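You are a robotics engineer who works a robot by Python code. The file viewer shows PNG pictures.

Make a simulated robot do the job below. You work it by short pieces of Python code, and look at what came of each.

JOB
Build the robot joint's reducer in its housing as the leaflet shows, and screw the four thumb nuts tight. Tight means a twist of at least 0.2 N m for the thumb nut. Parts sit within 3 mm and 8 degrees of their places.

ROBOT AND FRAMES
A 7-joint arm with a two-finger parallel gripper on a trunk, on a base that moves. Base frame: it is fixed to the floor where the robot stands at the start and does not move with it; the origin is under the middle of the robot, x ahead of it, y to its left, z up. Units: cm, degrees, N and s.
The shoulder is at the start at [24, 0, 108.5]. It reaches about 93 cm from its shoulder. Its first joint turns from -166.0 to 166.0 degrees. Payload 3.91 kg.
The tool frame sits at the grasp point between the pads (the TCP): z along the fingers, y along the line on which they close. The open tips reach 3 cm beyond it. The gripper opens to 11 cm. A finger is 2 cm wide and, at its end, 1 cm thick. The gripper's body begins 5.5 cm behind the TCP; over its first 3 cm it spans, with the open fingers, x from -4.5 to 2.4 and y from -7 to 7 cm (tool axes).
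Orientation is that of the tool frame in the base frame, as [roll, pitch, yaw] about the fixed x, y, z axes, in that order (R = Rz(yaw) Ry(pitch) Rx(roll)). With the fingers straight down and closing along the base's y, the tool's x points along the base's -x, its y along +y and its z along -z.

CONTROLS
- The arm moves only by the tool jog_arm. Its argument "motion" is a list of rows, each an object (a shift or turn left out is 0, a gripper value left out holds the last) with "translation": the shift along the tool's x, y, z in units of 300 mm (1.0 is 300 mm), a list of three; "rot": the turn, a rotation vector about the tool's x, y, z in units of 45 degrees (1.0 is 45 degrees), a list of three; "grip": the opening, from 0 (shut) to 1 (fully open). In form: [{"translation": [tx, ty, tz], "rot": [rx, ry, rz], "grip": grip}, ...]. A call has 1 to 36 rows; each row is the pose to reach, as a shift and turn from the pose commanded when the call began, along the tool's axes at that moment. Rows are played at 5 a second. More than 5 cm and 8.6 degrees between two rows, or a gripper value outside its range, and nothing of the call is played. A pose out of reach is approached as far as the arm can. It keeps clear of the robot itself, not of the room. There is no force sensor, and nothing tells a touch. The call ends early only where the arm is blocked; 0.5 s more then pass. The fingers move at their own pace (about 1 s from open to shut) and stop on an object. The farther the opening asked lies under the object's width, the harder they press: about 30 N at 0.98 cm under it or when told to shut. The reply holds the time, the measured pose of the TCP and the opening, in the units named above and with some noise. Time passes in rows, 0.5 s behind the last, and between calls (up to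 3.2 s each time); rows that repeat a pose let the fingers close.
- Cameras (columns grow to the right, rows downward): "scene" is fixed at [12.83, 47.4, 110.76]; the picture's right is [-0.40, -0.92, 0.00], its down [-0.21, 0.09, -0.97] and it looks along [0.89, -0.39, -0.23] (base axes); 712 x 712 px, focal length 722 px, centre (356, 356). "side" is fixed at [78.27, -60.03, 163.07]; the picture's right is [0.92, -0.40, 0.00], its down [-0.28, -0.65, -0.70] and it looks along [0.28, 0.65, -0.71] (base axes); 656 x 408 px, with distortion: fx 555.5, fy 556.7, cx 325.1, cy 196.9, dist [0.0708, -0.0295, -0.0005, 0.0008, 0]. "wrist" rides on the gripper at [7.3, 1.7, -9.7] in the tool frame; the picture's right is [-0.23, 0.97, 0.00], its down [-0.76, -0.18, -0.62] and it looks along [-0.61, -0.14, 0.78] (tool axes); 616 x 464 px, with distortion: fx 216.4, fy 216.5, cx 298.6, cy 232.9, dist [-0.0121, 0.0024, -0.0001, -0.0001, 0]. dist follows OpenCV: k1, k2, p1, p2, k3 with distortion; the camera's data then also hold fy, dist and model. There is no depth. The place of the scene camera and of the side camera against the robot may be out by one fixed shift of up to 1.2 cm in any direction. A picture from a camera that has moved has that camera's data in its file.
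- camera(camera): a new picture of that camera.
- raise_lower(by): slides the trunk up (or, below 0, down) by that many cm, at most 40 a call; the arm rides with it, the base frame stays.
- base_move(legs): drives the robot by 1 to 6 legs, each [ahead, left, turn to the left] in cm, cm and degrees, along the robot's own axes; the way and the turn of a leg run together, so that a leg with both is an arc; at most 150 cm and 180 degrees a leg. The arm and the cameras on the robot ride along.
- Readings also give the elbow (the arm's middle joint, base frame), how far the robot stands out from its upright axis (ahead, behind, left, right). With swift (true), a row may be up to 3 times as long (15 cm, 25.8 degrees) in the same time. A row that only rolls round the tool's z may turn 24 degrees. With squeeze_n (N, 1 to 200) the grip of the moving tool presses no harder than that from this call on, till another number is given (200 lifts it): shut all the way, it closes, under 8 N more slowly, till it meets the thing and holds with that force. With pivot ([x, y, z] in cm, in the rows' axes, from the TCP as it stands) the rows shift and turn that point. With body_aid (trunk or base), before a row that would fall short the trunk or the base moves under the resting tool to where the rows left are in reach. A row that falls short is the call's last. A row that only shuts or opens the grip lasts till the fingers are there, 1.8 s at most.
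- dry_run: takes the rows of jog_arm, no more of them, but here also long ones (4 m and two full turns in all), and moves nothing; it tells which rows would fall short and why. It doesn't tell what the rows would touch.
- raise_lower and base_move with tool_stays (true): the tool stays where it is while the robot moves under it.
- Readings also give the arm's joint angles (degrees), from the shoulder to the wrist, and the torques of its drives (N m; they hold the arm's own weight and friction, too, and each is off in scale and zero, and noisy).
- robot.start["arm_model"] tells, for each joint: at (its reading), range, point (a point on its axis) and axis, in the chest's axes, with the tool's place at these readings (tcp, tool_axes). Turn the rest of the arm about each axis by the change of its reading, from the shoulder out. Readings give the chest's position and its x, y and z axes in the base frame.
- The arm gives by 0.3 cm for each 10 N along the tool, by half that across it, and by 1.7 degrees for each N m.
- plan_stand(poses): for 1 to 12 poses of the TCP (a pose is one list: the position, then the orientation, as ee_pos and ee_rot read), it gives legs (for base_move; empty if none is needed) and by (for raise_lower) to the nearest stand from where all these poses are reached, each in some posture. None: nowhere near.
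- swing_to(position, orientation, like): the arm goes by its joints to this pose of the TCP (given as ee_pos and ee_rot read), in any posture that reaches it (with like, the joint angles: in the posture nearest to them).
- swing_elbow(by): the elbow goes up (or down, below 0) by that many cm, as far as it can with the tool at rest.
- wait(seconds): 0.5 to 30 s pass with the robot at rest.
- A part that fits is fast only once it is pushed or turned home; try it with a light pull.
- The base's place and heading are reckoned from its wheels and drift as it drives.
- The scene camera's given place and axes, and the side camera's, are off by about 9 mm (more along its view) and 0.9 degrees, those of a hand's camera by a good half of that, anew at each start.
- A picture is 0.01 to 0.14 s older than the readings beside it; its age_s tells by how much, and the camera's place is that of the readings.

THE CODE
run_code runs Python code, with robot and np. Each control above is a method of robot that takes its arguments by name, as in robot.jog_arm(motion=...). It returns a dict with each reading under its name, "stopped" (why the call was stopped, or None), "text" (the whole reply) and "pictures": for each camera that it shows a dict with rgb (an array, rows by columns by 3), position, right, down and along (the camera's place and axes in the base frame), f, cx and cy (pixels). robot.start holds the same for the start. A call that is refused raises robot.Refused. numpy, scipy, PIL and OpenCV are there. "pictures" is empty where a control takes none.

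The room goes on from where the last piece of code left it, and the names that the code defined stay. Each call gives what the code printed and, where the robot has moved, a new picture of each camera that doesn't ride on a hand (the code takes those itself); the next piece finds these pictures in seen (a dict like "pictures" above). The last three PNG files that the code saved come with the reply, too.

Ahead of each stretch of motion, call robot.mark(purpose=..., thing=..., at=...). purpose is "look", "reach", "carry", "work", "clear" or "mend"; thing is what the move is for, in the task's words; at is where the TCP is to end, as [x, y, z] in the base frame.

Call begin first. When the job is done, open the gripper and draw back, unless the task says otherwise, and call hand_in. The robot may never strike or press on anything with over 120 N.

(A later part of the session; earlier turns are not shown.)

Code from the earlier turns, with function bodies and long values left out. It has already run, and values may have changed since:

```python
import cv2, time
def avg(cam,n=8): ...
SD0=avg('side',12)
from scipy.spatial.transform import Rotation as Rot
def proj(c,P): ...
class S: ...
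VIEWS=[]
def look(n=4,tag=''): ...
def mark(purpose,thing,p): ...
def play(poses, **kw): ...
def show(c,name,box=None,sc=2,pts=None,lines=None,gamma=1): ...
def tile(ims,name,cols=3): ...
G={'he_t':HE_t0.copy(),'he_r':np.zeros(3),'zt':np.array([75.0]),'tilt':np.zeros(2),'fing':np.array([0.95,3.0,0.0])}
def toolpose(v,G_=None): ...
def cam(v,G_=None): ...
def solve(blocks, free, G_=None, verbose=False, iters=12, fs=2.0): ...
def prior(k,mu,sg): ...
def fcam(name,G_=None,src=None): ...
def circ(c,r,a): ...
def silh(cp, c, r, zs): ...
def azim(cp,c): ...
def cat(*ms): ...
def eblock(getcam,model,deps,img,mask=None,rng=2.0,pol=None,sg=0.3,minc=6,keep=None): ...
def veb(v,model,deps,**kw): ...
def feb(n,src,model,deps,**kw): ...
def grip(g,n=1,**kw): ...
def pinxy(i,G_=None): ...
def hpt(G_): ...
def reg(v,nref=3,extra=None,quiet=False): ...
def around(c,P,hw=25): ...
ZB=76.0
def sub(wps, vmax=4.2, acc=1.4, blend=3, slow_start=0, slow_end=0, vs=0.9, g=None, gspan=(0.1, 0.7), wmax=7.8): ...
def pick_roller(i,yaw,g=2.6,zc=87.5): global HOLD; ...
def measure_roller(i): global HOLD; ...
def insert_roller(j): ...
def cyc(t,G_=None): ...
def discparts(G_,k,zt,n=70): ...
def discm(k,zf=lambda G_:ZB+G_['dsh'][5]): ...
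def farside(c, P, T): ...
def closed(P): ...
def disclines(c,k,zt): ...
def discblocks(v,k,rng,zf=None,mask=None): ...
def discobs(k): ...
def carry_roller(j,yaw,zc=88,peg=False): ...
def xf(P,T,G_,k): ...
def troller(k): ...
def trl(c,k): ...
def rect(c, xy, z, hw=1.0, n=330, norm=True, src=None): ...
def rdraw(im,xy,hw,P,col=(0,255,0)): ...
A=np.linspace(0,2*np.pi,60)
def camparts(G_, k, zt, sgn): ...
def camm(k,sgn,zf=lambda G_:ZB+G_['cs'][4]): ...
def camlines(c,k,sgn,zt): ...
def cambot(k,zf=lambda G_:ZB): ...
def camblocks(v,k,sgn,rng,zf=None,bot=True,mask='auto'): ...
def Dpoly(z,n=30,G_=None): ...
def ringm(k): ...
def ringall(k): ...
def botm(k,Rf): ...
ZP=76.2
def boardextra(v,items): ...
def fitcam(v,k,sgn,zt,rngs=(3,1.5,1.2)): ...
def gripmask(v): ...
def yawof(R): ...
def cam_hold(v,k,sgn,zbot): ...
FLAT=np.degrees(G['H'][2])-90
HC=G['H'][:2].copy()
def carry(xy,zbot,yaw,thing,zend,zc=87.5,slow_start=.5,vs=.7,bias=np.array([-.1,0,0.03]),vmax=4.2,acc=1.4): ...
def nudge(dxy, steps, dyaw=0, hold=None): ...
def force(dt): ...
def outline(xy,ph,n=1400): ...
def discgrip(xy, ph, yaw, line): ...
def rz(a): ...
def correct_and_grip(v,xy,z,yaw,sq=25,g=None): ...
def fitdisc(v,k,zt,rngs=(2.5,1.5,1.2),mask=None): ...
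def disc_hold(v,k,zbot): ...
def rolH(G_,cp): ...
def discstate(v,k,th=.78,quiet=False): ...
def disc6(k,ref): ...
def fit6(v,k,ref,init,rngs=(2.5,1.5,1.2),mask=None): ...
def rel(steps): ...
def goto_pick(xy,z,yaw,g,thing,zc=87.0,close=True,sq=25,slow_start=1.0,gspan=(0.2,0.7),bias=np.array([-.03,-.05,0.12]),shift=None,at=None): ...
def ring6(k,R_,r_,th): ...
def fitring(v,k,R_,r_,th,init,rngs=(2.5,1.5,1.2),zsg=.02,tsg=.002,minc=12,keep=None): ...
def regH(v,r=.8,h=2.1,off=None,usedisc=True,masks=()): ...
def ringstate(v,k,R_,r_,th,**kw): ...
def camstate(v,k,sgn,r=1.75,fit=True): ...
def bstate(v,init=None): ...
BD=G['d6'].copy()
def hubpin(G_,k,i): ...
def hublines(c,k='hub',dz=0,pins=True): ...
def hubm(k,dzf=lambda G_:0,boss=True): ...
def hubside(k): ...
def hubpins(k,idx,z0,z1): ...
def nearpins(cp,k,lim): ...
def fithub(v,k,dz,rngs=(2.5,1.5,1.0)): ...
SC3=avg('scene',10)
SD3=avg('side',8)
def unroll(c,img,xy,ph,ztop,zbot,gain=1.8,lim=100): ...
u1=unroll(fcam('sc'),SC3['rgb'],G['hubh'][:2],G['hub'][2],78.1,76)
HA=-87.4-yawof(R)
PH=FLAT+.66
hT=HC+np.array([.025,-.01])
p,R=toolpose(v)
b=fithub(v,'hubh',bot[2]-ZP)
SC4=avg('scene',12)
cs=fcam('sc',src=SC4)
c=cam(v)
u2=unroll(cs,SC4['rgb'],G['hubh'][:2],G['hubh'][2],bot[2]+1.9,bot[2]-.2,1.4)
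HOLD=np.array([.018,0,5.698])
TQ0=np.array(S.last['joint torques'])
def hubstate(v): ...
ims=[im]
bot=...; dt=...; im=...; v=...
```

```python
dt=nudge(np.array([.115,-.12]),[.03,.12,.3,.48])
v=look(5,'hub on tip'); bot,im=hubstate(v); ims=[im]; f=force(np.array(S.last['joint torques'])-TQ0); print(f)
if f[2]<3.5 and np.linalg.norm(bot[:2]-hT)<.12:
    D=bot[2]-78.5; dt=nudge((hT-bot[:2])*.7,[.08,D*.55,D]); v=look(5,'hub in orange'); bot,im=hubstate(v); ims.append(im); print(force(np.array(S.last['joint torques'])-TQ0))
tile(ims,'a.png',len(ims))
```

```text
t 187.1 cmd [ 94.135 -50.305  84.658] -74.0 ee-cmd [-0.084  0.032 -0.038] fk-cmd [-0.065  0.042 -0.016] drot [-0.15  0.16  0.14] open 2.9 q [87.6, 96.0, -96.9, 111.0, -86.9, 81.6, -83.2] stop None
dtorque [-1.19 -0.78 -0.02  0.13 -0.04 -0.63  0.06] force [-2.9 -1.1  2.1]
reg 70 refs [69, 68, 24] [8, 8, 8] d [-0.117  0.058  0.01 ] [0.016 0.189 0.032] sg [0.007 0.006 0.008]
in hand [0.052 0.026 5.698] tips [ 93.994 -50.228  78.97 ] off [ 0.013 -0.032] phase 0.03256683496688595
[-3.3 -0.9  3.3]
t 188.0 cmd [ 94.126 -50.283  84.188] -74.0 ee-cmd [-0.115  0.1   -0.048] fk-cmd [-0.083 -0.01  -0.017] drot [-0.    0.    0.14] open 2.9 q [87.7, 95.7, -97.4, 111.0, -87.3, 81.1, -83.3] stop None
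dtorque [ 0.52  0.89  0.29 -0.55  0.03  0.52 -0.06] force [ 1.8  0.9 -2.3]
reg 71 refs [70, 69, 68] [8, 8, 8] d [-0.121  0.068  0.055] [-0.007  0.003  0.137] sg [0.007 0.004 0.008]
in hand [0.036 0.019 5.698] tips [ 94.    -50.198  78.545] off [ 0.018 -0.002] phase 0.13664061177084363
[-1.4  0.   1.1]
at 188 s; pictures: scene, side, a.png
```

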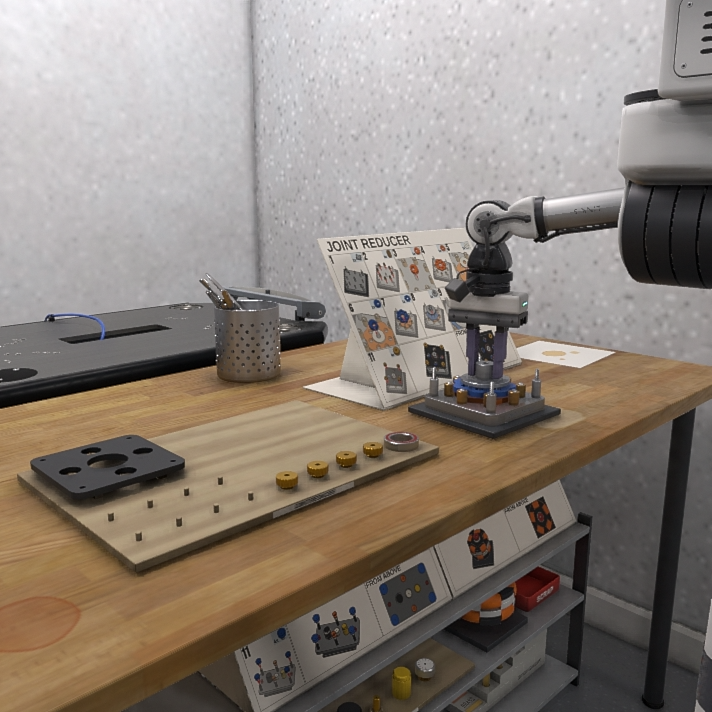

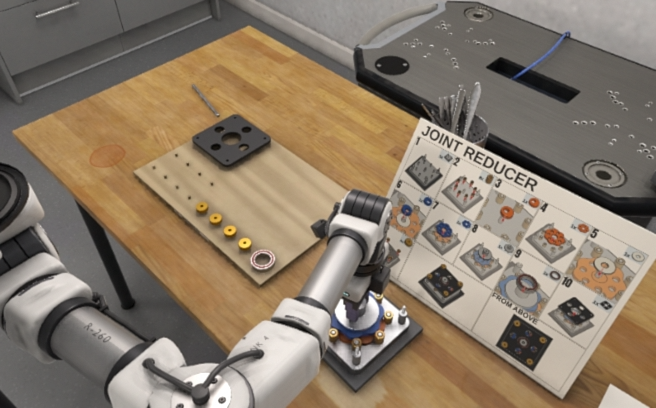

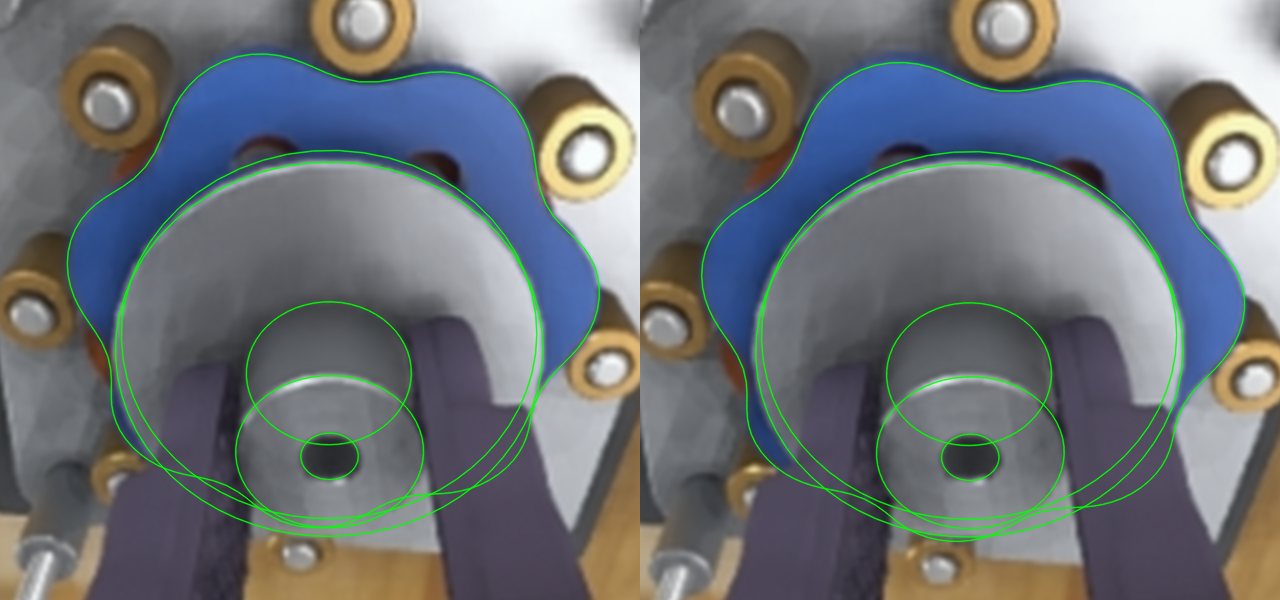

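```python
dt=nudge(np.zeros(2),[.2,.42]); f=force(np.array(S.last['joint torques'])-TQ0); print(f); assert f[2]<20
mark('clear','output hub',S.p+[0,0,6]); grip(4.0)
v=look(6,'hub released'); regH(v,r=3.9,h=4.7); G['h3']=np.r_[hT,2.0]
for rng in (2.5,1.5,1.):
    b=veb(v,hubm('h3',lambda G_:G_['h3'][2]),['h3'],rng=rng,minc=5); sg=solve([b],['h3'],fs=1.)
print('hub',G['h3'][:2]-HC,'flange bottom',G['hs'][1]+G['h3'][2],'top',G['hs'][2]+G['h3'][2],'boss top',G['hs'][4]+G['h3'][2],sg)
c=cam(v); i0=show(c,None,(220,110,380,270),3,lines=hublines(c,'h3',G['h3'][2],False))
# bearing
G['br']=np.array([91.33,-28.15,2.35,1.55,1.3])
def brm(G_,cp):
    u,v_,R,r,h=G_['br']; a0=azim(cp,(u,v_)); z=ZB+h
    return cat(circ((u,v_,z-.04),R,a0+np.linspace(1.7,2*np.pi-1.7,16)),circ((u,v_,z-.04),r,a0+np.linspace(-1.3,1.3,10)),circ((u,v_,ZP+.04),R,a0+np.linspace(-1.1,1.1,10)))
G['red']=np.array([1.8,2.1])
def redm(k,zf): return lambda G_,cp:cat(*[(lambda P,T:(P,T*s_))(*circ((*G_[k][:2],zf(G_)),r_,np.arange(24)*np.pi/12)) for r_,s_ in zip(G_['red'],(-1,1))])
for rng in (3,2,1.2):
    B=[veb(VIEWS[i],brm,['br'],rng=rng,minc=8) for i in (5,6,7,35,47,48)]+[feb('sc',SC3,brm,['br'],rng=1.3,sg=.4)]
    B+=[veb(VIEWS[i],redm('br',lambda G_:ZB+G_['br'][4]),['br','red'],rng=min(rng,1.5),minc=8,pol=[-.3,.7,.6]) for i in (5,6,7,35,47,48)]
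    sg=solve(B,['br','red'],fs=1.)
print(G['br'],G['red'])
def brl(c,xy,z0): return [proj(c,circ((*xy,z),r_,A)[0]) for z,r_ in [(z0,G['br'][2]),(z0+G['br'][4]-.2,G['br'][2]),(z0+G['br'][4]-.2,G['br'][3])]]
ims=[i0]
for c in [cam(VIEWS[5]),cam(VIEWS[35])]: ims.append(show(c,None,around(c,[*G['br'][:2],77],40),6,lines=brl(c,G['br'][:2],ZP)))
tile(ims,'a.png',3)
```

```text
t 188.6 cmd [ 94.126 -50.283  83.768] -74.0 ee-cmd [0.005 0.021 0.202] fk-cmd [-0.053 -0.035  0.114] drot [-0.    0.    0.14] open 2.9 q [87.6, 95.4, -97.7, 110.8, -87.6, 80.9, -83.4] stop None
dtorque [ 0.06 -0.71 -0.95 -0.52 -0.62 -0.52  0.04] force [-3.   1.6  4.3]
[-4.5  1.7  5.4]
t 189.5 cmd [ 94.126 -50.283  83.768] -74.0 ee-cmd [ 0.049 -0.029 -0.098] fk-cmd [-0.06  -0.018  0.007] drot [-0.    0.    0.14] open 4.03 q [87.6, 95.4, -97.8, 110.9, -87.7, 80.8, -83.4] stop None
reg 72 refs [71, 70, 69] [8, 8, 8] d [-0.103  0.03   0.008] [0.005 0.032 0.166] sg [0.006 0.004 0.008]
hub [0.036 0.133] flange bottom 80.11429782094493 top 80.67684238784922 boss top 83.06318643288998 {'h3': array([0.006, 0.021, 0.027])}
[ 91.397 -28.095   2.305   1.428   1.289] [1.556 2.306]
at 190 s; pictures: scene, side, a.png
```

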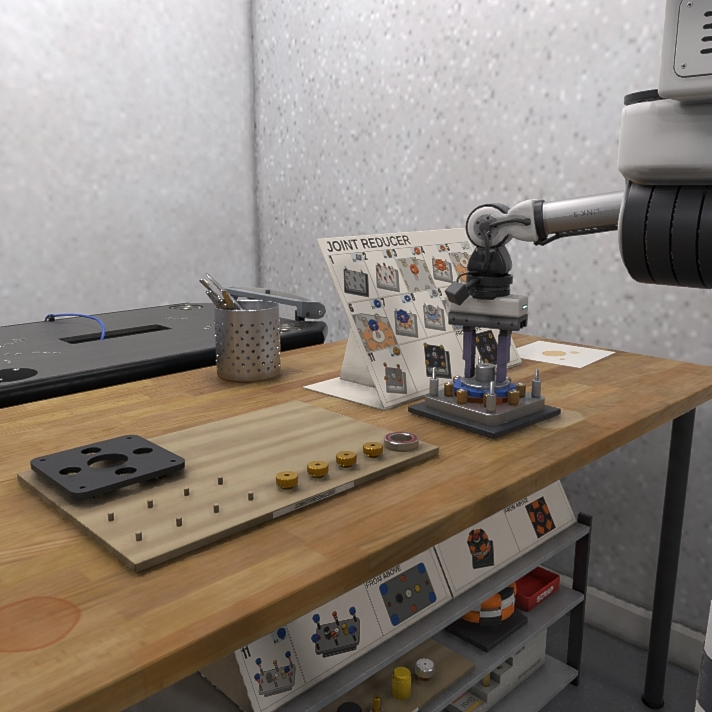

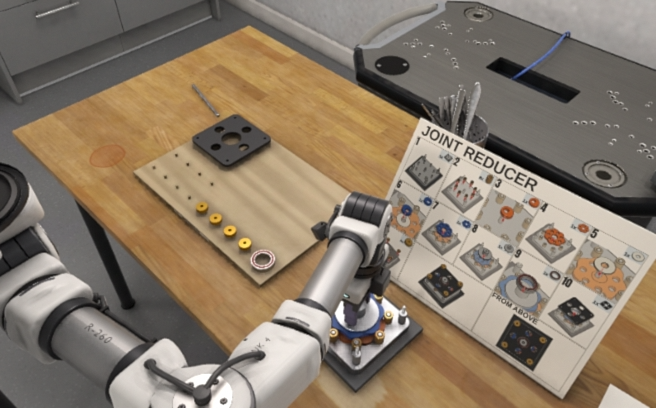

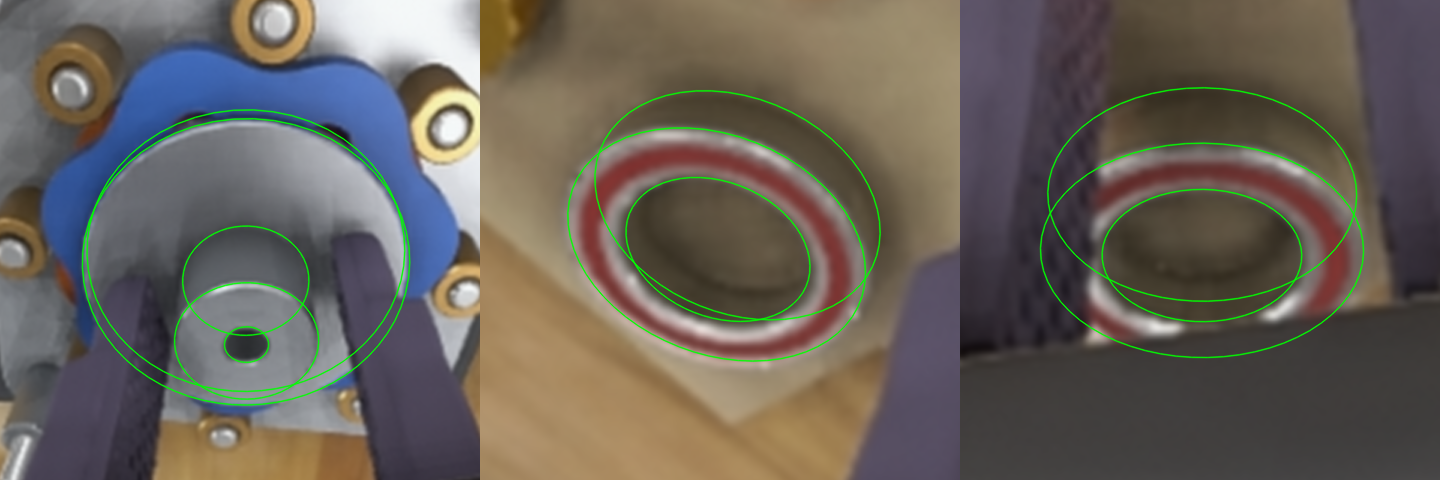

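```python
G['red']=np.array([1.75,2.1]); G['br']=np.array([91.4,-28.1,2.36,1.52,1.38])
for rng in (2,1.5,1.2):
    B=[veb(VIEWS[i],redm('br',lambda G_:ZB+G_['br'][4]),['br','red'],rng=rng,minc=8,pol=[.5,-.6,-.6]) for i in (5,6,7,35,47,48,26)]
    B+=[feb(n,src,redm('br',lambda G_:ZB+G_['br'][4]),['br','red'],rng=1.2,minc=5,pol=[.5,-.6,-.6],sg=.5) for n,src in [('sd',SD3),('sc',SC3)]]
    sg=solve(B+[prior('br',G['br'].copy(),[9,9,1e-3,1e-3,9])],['br','red'],fs=1.)
print(G['br'],G['red'],sg)
ims=[]
for c in [cam(VIEWS[5]),cam(VIEWS[47]),fcam('sc',src=SC3)]: ims.append(show(c,None,around(c,[*G['br'][:2],77],32 if 'img' in c else 20),7 if 'img' in c else 11,lines=brl(c,G['br'][:2],ZP)+[proj(c,circ((*G['br'][:2],ZB+G['br'][4]),r_,A)[0]) for r_ in G['red']]))
tile(ims,'a.png',3)
G['cv']=np.array([109.37,4.48,0.0,77.95]); G['cvs']=np.array([7.0,1.3,2.4,1.2,4.3,.3,5.6,.8])  # half, corner r, centre r, window r, window circle, hole r, hole half side, thickness
def covparts(G_,z=None):
    h,rc,r0,rw,cw,rh,hh,th=G_['cvs']; out=[]
    for sd in range(4):
        R2=np.eye(3); R2[:2,:2]=rz(90*sd); t=np.linspace(-h+rc+.2,h-rc-.2,12)
        out.append((np.c_[np.full(12,h),t,0*t]@R2.T,np.tile([0,1.,0],(12,1))@R2.T))
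    P,T=circ((0,0,0),r0,np.arange(24)*np.pi/12); out.append((P,-T))
    for sd in range(4):
        P,T=circ((*(rz(90*sd)@[cw,0]),0),rw,np.arange(16)*np.pi/8); out.append((P,-T))
    for sd in range(4):
        P,T=circ((*(rz(90*sd)@[hh,hh]),0),rh,np.arange(8)*np.pi/4); out.append((P,-T))
    return out
def covw(G_,k):
    x=G_[k]; R=Rot.from_euler('z',x[2]).as_matrix()
    if len(x)>4: R=Rot.from_rotvec([x[4],x[5],0]).as_matrix()@R
    return [(P@R.T+[x[0],x[1],x[3]],T@R.T) for P,T in covparts(G_)]
def covblock(getc,img,k,rng,deps,mask=None,sg=.3):
    m=lambda G_,cp:cat(*covw(G_,k)); c=getc(G); P,T=m(G,0)
    return eblock(getc,m,[k,'cvs']+deps,img,mask=mask,rng=rng,minc=7,sg=sg,keep=lambda P_,uv:farside(c,P,T))
def covlines(c,k): return [proj(c,closed(q[0])) for q in covw(G,k)]
def vcov(v,k,rng,mask=None): return covblock(lambda G_:cam(v,G_),v['img'],k,rng,['dv%d'%v['id']],gripmask(v) if mask is None else mask)
for rng in (5,3,2,1.2):
    B=[vcov(VIEWS[i],'cv',rng if i>1 else min(rng,1.5)) for i in (0,1,2,3,20,23,29,40,41,67)]+[covblock(lambda G_,n=n:fcam(n,G_),src['rgb'].astype(np.float32),'cv',min(rng,1.5),[n],sg=.5) for n,src in [('sc',SC4),('sd',SD0)]]
    sg=solve(B+[prior('cvs',G['cvs'].copy(),[9,1e-3,9,9,9,9,9,1e-3])],['cv','cvs'],fs=1.)
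print(G['cv'],np.degrees(G['cv'][2]),G['cvs'])
cs=fcam('sc',src=SC4); c=cam(VIEWS[20])
G['cvb']=G['cv']-[0,0,0,.8]
tile([show(cs,None,(20,425,200,520),5,lines=covlines(cs,'cv')+covlines(cs,'cvb')[:4],gamma=.6),show(c,None,(150,0,616,240),2,lines=covlines(c,'cv'),gamma=.6)],'b.png',1)
```

```text
[ 91.358 -28.126   2.36    1.52    1.375] [1.752 2.105] {'br': array([0.004, 0.004, 0.001, 0.001, 0.004]), 'red': array([0.003, 0.003])}
[109.516   4.382   0.001  77.847] 0.076333865697953 [7.011 1.3   2.408 1.241 4.608 0.333 5.61  0.8  ]
at 190 s; pictures: a.png, b.png
```

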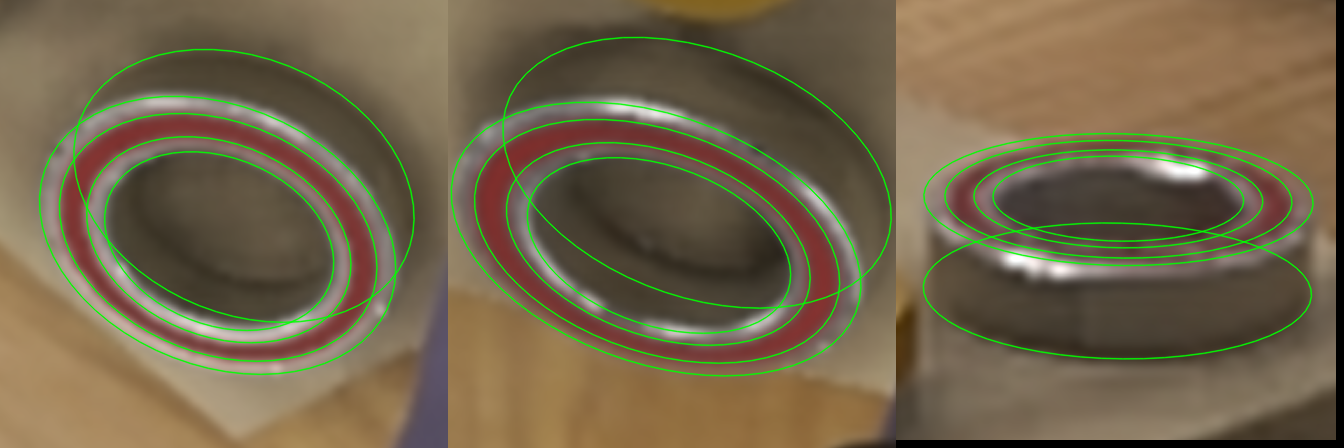

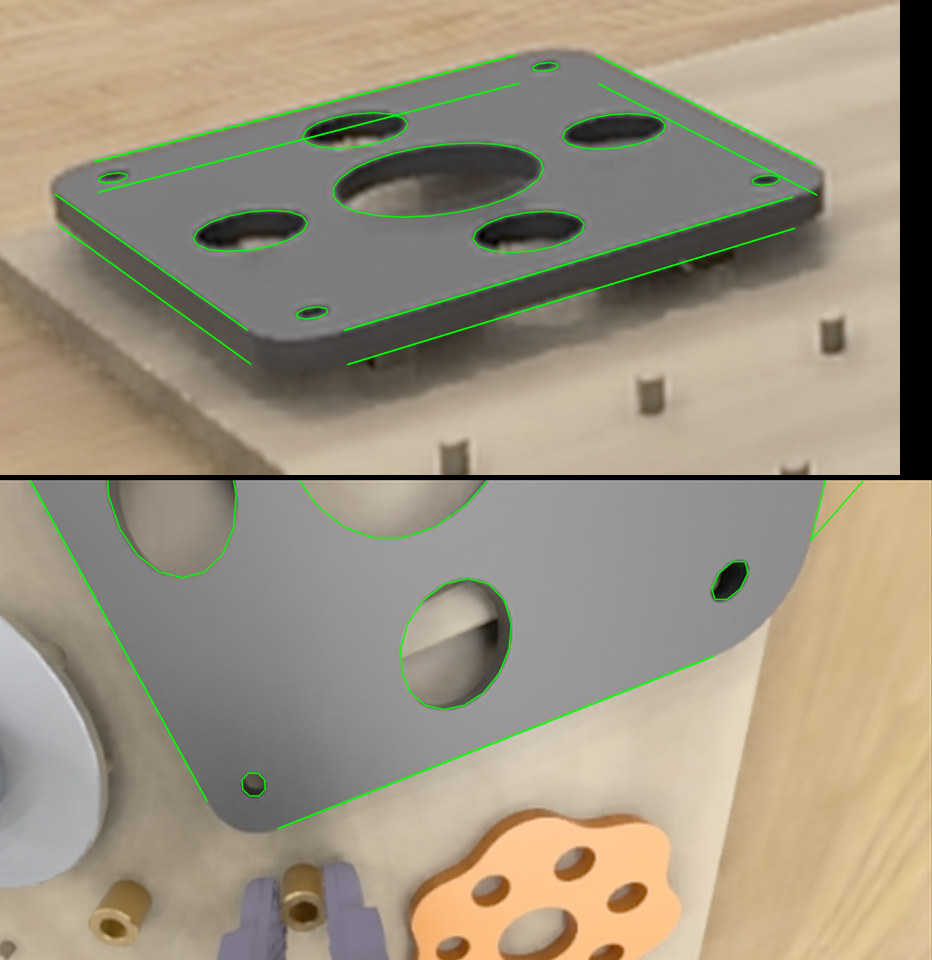

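```python
goto_pick(G['br'][:2],79.5,-85,6.0,'bearing',zc=87.8,gspan=(.25,.7),sq=30,bias=np.array([-.03,-.03,.08]))
v=look(5,'bearing gripped'); reg(v)
def fitbr(v,init,zsg=.01,tsg=.001,rngs=(2,1.5,1.2)):
    G['b6']=np.array(init,float); pr=prior('b6',init,[9,9,zsg,tsg,tsg])
    m=lambda G_,cp:xf(*cat(*[(lambda P,T:(P,T*s_))(*circ((0,0,1.175),r_,np.arange(32)*np.pi/16)) for r_,s_ in zip(G_['red'],(-1,1))]),G_,'b6')
    for rng in rngs:
        b=veb(v,m,['b6'],rng=rng,minc=8,pol=[.5,-.6,-.6]); solve([b,pr],['b6'],fs=1.)
    p,R=toolpose(v); h=R.T@(G['b6'][:3]-p); print('bearing',G['b6'][:3],'tilt',np.degrees(G['b6'][3:]),'in hand',h,'off shaft',G['b6'][:2]-HC); c=cam(v)
    return h,show(c,None,around(c,G['b6'][:3]+[0,0,.6],48),6,pts=b[0].pts,lines=[proj(c,xf(*circ((0,0,z),r_,A),G,'b6')[0]) for z,r_ in [(0,2.36),(1.175,G['red'][0]),(1.175,G['red'][1])]])
HOLD,i1=fitbr(v,np.r_[G['br'][:2],ZP,0,0],rngs=(3,2,1.2))
SC5=avg('scene',10); cs=fcam('sc',src=SC5)
G['h3']=np.r_[hT,2.0]; G['hsH']=G['hs'].copy()
def hubside2(G_,cp):
    x=G_['h3']; R,z0,z1,rb,z2=G_['hs'][:5]; a=azim(cp,x)
    return cat(circ((*x[:2],z0+x[2]),R,a+np.linspace(-1.2,1.2,14)),circ((*x[:2],z2+x[2]),rb,a+np.pi+np.linspace(-1.2,1.2,10)),silh(cp,x[:2],rb,np.linspace(81.2,82.5,5)))
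for rng in (1.5,1.2): b=feb('sc',SC5,hubside2,['h3'],rng=rng); solve([b,prior('h3',np.r_[hT,2],[.05,.05,9])],['h3'])
print('hub by scene: flange bottom',G['hs'][1]+G['h3'][2],G['h3'][:2]-HC)
tile([i1,show(cs,None,(440,355,530,425),8,lines=hublines(cs,'h3',G['h3'][2],False)+[proj(cs,circ((*pinxy(j),79.98),.8,A)[0]) for j in range(8)])],'a.png',2)
```

```text
t 193.3 cmd [ 91.388 -28.096  79.42 ] -85.0 ee-cmd [ 0.276 -0.04  -0.14 ] fk-cmd [ 0.262  0.05  -0.03 ] drot [-0.01  0.1  -0.1 ] open 4.59 q [67.6, 93.5, -104.6, 128.4, -96.2, 76.3, -33.9] stop None
reg 73 refs [47, 48, 6] [8, 7, 11] d [ 0.206 -0.067 -0.039] [ 0.125  0.18  -0.02 ] sg [0.011 0.01  0.008]
bearing [ 91.594 -28.103  76.202] tilt [-0.005  0.003] in hand [0.052 0.015 3.179] off shaft [-2.363 22.083]
hub by scene: flange bottom 79.93681218178081 [ 0.019 -0.008]
at 193 s; pictures: scene, side, a.png
```

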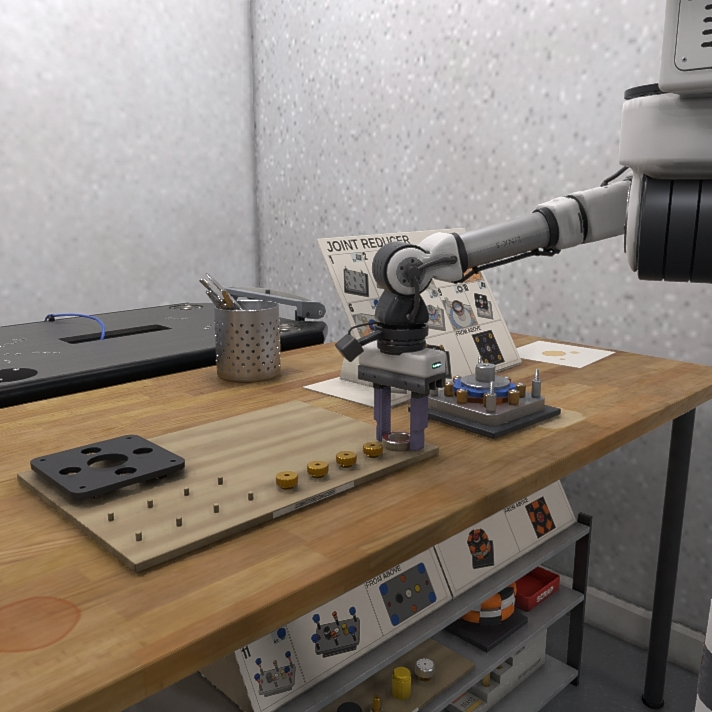

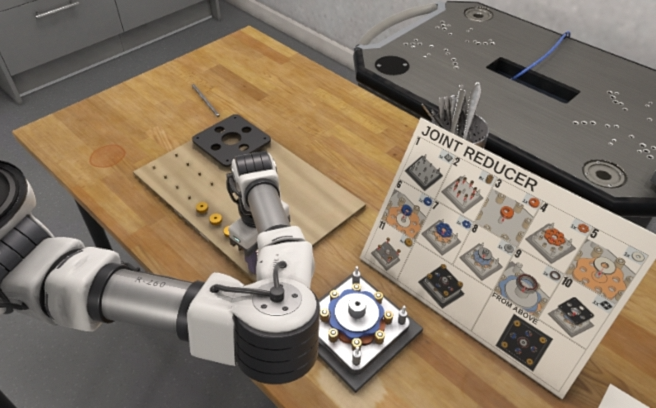

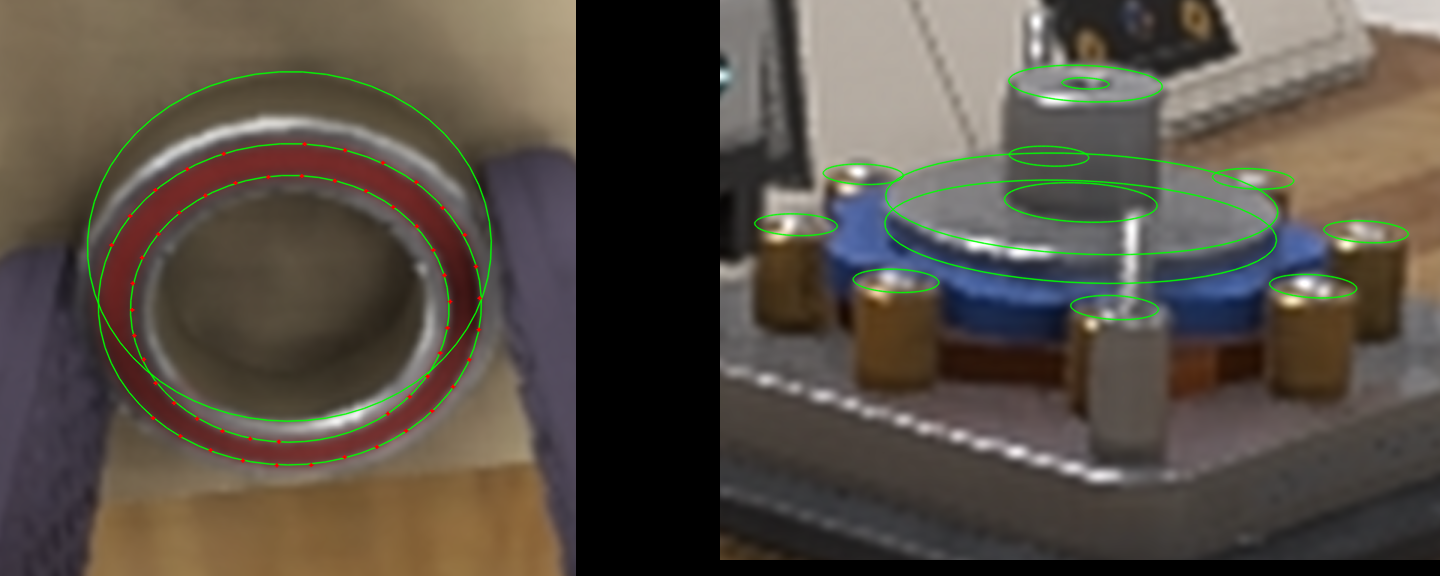

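```python
hT=HC+np.array([.025,.01])
carry(hT,83.3,-85,'bearing',80.52,zc=88.6,bias=np.array([-.05,0,.03]))
def brstate(v,**kw):
    regH(v,r=2.5,h=1.2,masks=[(np.r_[hT,79.95],3.85,.6,1)]); p,R=toolpose(v); return fitbr(v,np.r_[p+R@HOLD,0,0],**kw)
v=look(5,'bearing over'); h,i1=brstate(v); ims=[i1]; TQ0=np.array(S.last['joint torques'])
d=hT-G['b6'][:2]
assert np.linalg.norm(h-HOLD)<.08 and np.linalg.norm(d)<.3
if np.linalg.norm(d)>.1:
    nudge(d,[.06,G['b6'][2]-83.08]); v=look(5,'bearing close'); h,i1=brstate(v); ims=[i1]; d=hT-G['b6'][:2]
D=G['b6'][2]-82.6
nudge(d,[.05,D*.4,D*.75,D]); v=look(5,'bearing on'); h,i2=brstate(v,zsg=.05,tsg=.03); print(force(np.array(S.last['joint torques'])-TQ0)); tile(ims+[i2],'a.png',2)
```

```text
t 196.0 cmd [ 94.021 -50.229  86.449] -85.0 ee-cmd [-0.272 -0.076 -0.039] fk-cmd [-0.176 -0.187  0.058] drot [0.08 0.21 0.1 ] open 4.59 q [88.2, 97.2, -95.0, 111.3, -85.0, 82.9, -72.6] stop None
reg 74 refs [24, 36, 37] [8, 8, 8] d [-0.204 -0.038  0.136] [ 0.1    0.186 -0.017] sg [0.008 0.005 0.009]
bearing [ 93.816 -50.206  83.408] tilt [0.001 0.004] in hand [0.054 0.013 3.178] off shaft [-0.141 -0.02 ]
t 196.7 cmd [ 94.187 -50.199  86.121] -85.0 ee-cmd [-0.016  0.04   0.139] fk-cmd [-0.096 -0.02   0.069] drot [0.08 0.21 0.1 ] open 4.59 q [87.7, 96.9, -95.3, 111.0, -85.2, 82.7, -72.3] stop None
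dtorque [0.61 0.09 0.28 0.58 0.01 0.01 0.04] force [ 0.8 -0.1 -1. ]
reg 75 refs [74, 24, 36] [8, 8, 8] d [-0.104  0.077  0.163] [ 0.116  0.174 -0.059] sg [0.008 0.005 0.009]
bearing [ 94.083 -50.062  83.107] tilt [-0.002  0.004] in hand [0.052 0.014 3.177] off shaft [0.126 0.124]
t 197.7 cmd [ 94.086 -50.313  85.614] -85.0 ee-cmd [ 0.04  -0.043  0.036] fk-cmd [-0.057 -0.088 -0.002] drot [0.08 0.21 0.1 ] open 4.59 q [87.8, 96.5, -95.9, 110.9, -85.8, 82.3, -72.5] stop None
dtorque [-0.26 -0.02 -0.06 -0.15  0.    0.02 -0.01] force [-0.2 -0.   0.2]
reg 76 refs [75, 74, 24] [8, 8, 8] d [-0.066  0.035  0.103] [ 0.132  0.164 -0.052] sg [0.007 0.005 0.009]
bearing [ 94.015 -50.209  82.554] tilt [0.025 0.26 ] in hand [0.061 0.01  3.163] off shaft [ 0.058 -0.023]
[ 0.6 -0.1 -0.8]
at 198 s; pictures: scene, side, a.png
```

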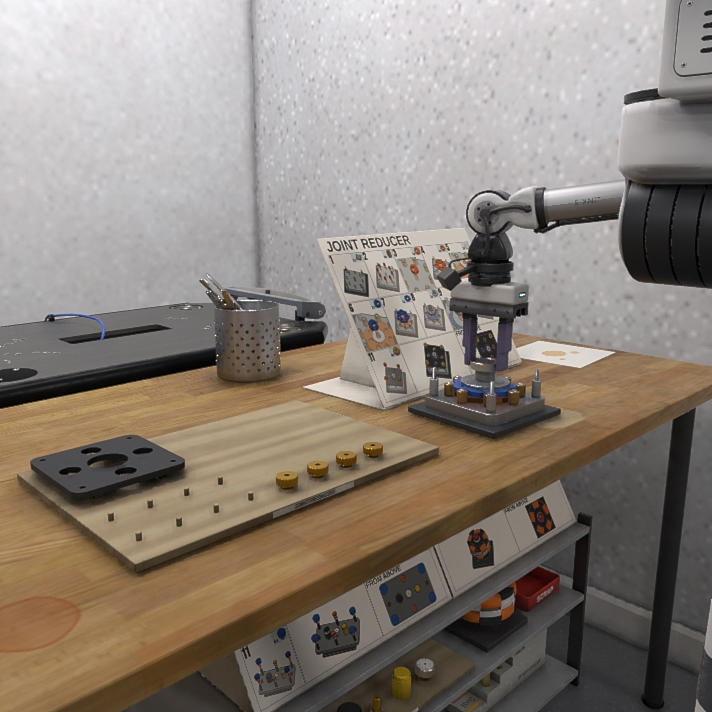

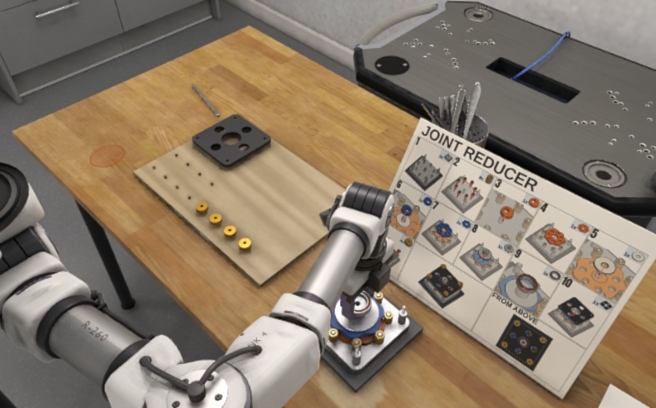

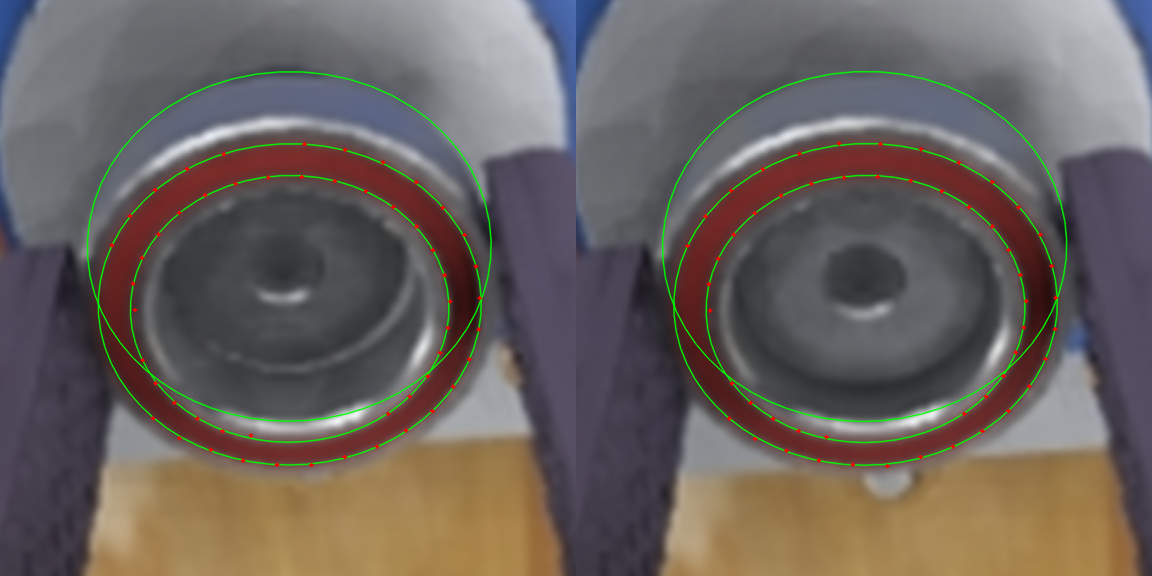

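```python
dt=nudge(np.array([-.02,.02]),[.25,.75,1.35,1.85,2.1,2.2]); f=force(np.array(S.last['joint torques'])-TQ0); print(f)
v=look(4,'bearing down'); h,i1=brstate(v,zsg=.05,tsg=.03); assert G['b6'][2]<80.7
mark('clear','bearing',S.p+[0,0,6]); grip(5.7)
v=look(5,'bearing released'); h,i1=brstate(v,zsg=.3,tsg=.03); BR=G['b6'].copy()
yawc=np.degrees(G['cv'][2])-90
goto_pick(G['cv'][:2],81.25,yawc,8.3,'cover',zc=88,close=False,gspan=(.25,.7),at=80.1,bias=np.array([0,-.05,.05]))
v=look(6,'cover near')
def covreg(v): reg(v,extra=lambda:[vcov(v,'cv',2.5)])
covreg(v); p,R=toolpose(v); print('tool',p,yawof(R),'cover in tool',R.T@(np.r_[G['cv'][:2],G['cv'][3]]-p)); c=cam(v)
tile([i1],'b.png',1); show(c,'a.png',(150,40,470,300),4,lines=covlines(c,'cv'),gamma=.7)
```

```text
t 199.0 cmd [ 94.066 -50.293  83.414] -85.0 ee-cmd [-0.023  0.109  0.276] fk-cmd [-0.059 -0.017  0.28 ] drot [ 0.2   0.02 -0.1 ] open 4.59 q [87.5, 95.2, -97.9, 110.6, -87.7, 80.9, -72.4] stop None
dtorque [-0.51 -2.19 -2.73 -0.1  -0.14 -0.2  -0.06] force [-1.4  0.   8.2]
[-0.8 -0.1  7.4]
reg 77 refs [24, 76, 75] [8, 8, 8] d [-0.06  -0.007  0.359] [ 0.121  0.134 -0.079] sg [0.006 0.004 0.008]
bearing [ 94.022 -50.226  80.593] tilt [ 0.434 -0.471] in hand [0.066 0.029 3.18 ] off shaft [ 0.065 -0.039]
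t 199.8 cmd [ 94.066 -50.293  83.414] -85.0 ee-cmd [ 0.027 -0.093  0.176] fk-cmd [-0.056  0.024  0.132] drot [ 0.11 -0.09 -0.1 ] open 5.68 q [87.5, 95.1, -98.0, 110.7, -87.9, 80.8, -72.3] stop None
reg 78 refs [77, 24, 76] [7, 7, 7] d [-0.053 -0.015  0.209] [ 0.057  0.062 -0.083] sg [0.006 0.004 0.008]
bearing [ 94.01  -50.206  80.609] tilt [ 0.256 -0.185] in hand [0.099 0.009 3.014] off shaft [ 0.053 -0.019]
t 204.4 cmd [109.516   4.432  81.2  ] -89.9 ee-cmd [-0.021 -0.224  0.25 ] fk-cmd [-0.048 -0.068  0.13 ] drot [-0.1  -0.1  -0.28] open 8.28 q [7.3, 91.3, -100.2, 72.5, -85.7, 80.8, -25.1] stop None
reg 79 refs [2, 3, 67] [6, 4, 7] d [-0.121  0.045  0.186] [-0.114 -0.008 -0.145] sg [0.004 0.005 0.004]
tool [109.395   4.477  81.386] -90.06857729446045 cover in tool [-0.088  0.121  3.539]
at 204 s; pictures: scene, side, b.png, a.png
```

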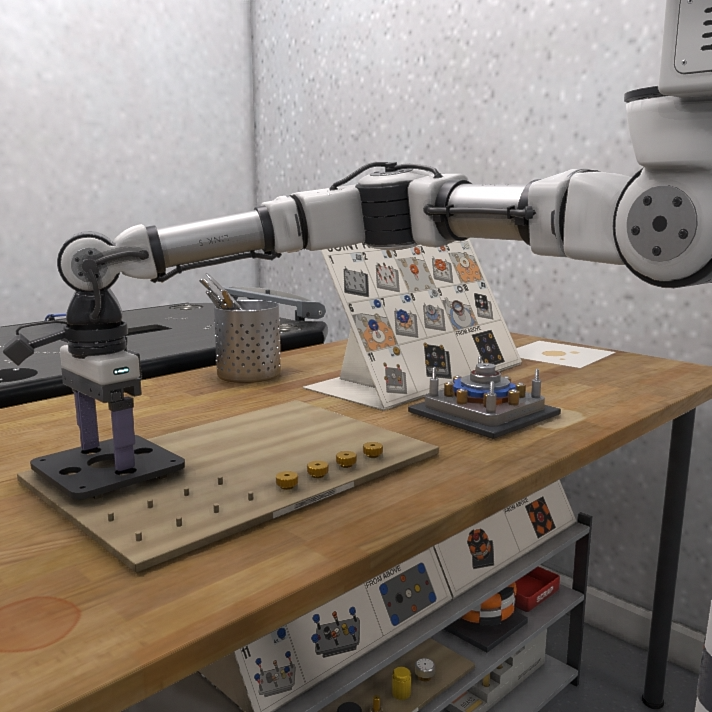

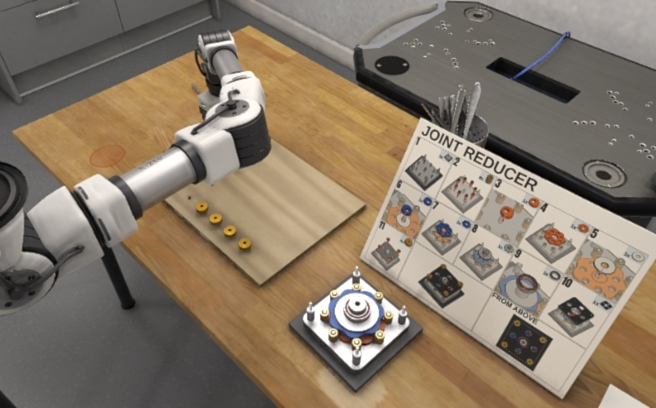

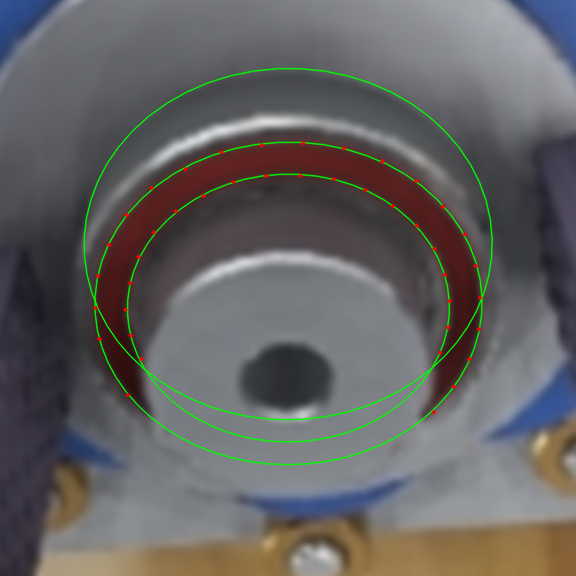

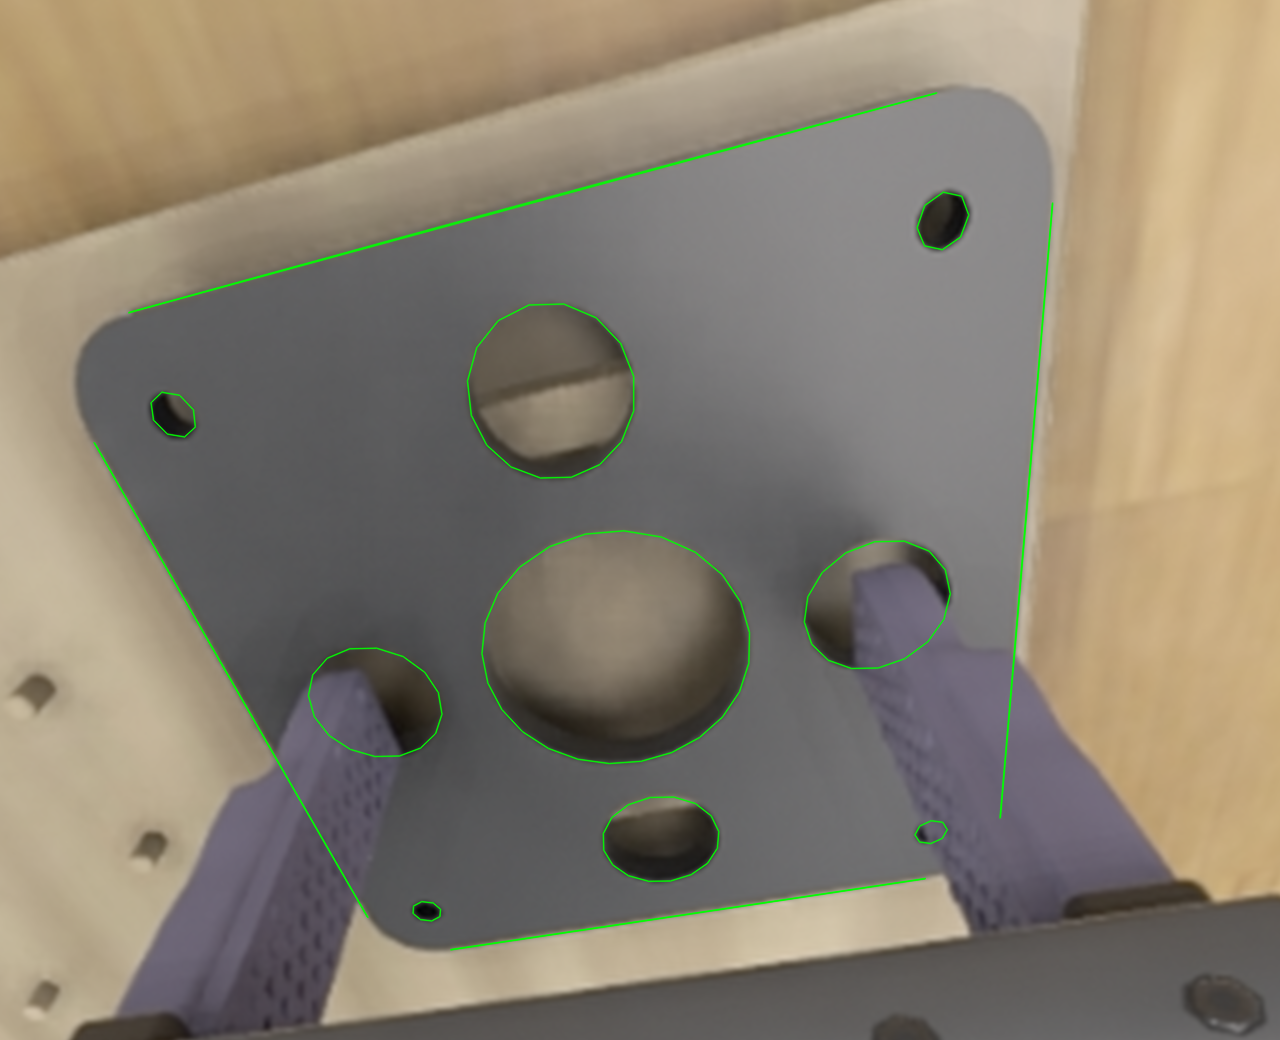

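```python
HOLD=np.zeros(3); TQ0=np.array(S.last['joint torques'])
dt=nudge(np.array([.1,-.08]),[.08,.25,.5,.75,.9],dyaw=.12)
v=look(5,'cover in'); covreg(v); p,R=toolpose(v); print('tool',p,yawof(R),'cover in tool',R.T@(np.r_[G['cv'][:2],G['cv'][3]]-p))
if force(dt)[2]<3 and p[2]<80.65:
    t=S.p+np.r_[(G['cv'][:2]-p[:2])*.5,79.95-p[2]]
    play([((S.p+t)/2,S.yaw,S.g),(t,S.yaw,S.g),(t,S.yaw,0)],squeeze_n=35); print(force(np.array(S.last['joint torques'])-TQ0))
    v=look(6,'cover gripped'); reg(v)
def fitcov(v,init,rngs=(3,2,1.2),mask=None):
    G['c6']=np.array(init,float)
    for rng in rngs: b=vcov(v,'c6',rng,mask); sg=solve([b],['c6'],fs=1.)
    p,R=toolpose(v); x=G['c6']; h=R.T@(np.r_[x[:2],x[3]-.8]-p); ha=np.degrees(x[2])-yawof(R)
    print('cover',x[:2],'bottom',round(x[3]-.8,3),'heading',round(np.degrees(x[2]),2),'tilt',np.degrees(x[4:]),'in hand',h,round(ha,2),'| off',x[:2]-HC,round(np.degrees(x[2]-G['H'][2]),2))
    return h,ha,b
h,ha,b=fitcov(v,np.r_[G['cv'],0,0]); c=cam(v); show(c,'a.png',(150,40,470,300),3,lines=covlines(c,'c6'),gamma=.7)
```

```text
t 205.7 cmd [109.616   4.352  80.3  ] -89.8 ee-cmd [ 0.003 -0.182  0.03 ] fk-cmd [ 0.016 -0.097  0.038] drot [-0.2 -0.1 -0.3] open 8.28 q [7.2, 90.5, -100.7, 72.0, -86.3, 80.1, -25.5] stop None
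dtorque [-0.15 -0.86 -0.52 -0.43 -0.03 -0.11 -0.04] force [-0.7 -0.5  1.9]
reg 80 refs [79, 2, 3] [9] d [-0.05  -0.046  0.107] [-0.146 -0.001 -0.271] sg [0.004 0.004 0.003]
tool [109.566   4.306  80.407] -90.07496042259505 cover in tool [ 0.082 -0.05   2.56 ]
t 207.3 cmd [109.591   4.389  79.843] -89.8 ee-cmd [ 0.031 -0.049 -0.093] fk-cmd [ 0.114 -0.017  0.13 ] drot [-0.2 -0.   0. ] open 7.62 q [6.9, 90.2, -100.9, 71.5, -86.4, 79.8, -26.0] stop None
[-0.5 -0.5  0.7]
reg 81 refs [80, 79, 2] [8, 8] d [0.03  0.001 0.079] [-0.157 -0.024  0.121] sg [0.009 0.012 0.019]
cover [109.637   4.375] bottom 77.054 heading 0.26 tilt [-0.058  0.077] in hand [-0.008  0.014  2.868] 89.94 | off [15.68  54.561] 2.48
at 207 s; pictures: scene, side, a.png
```

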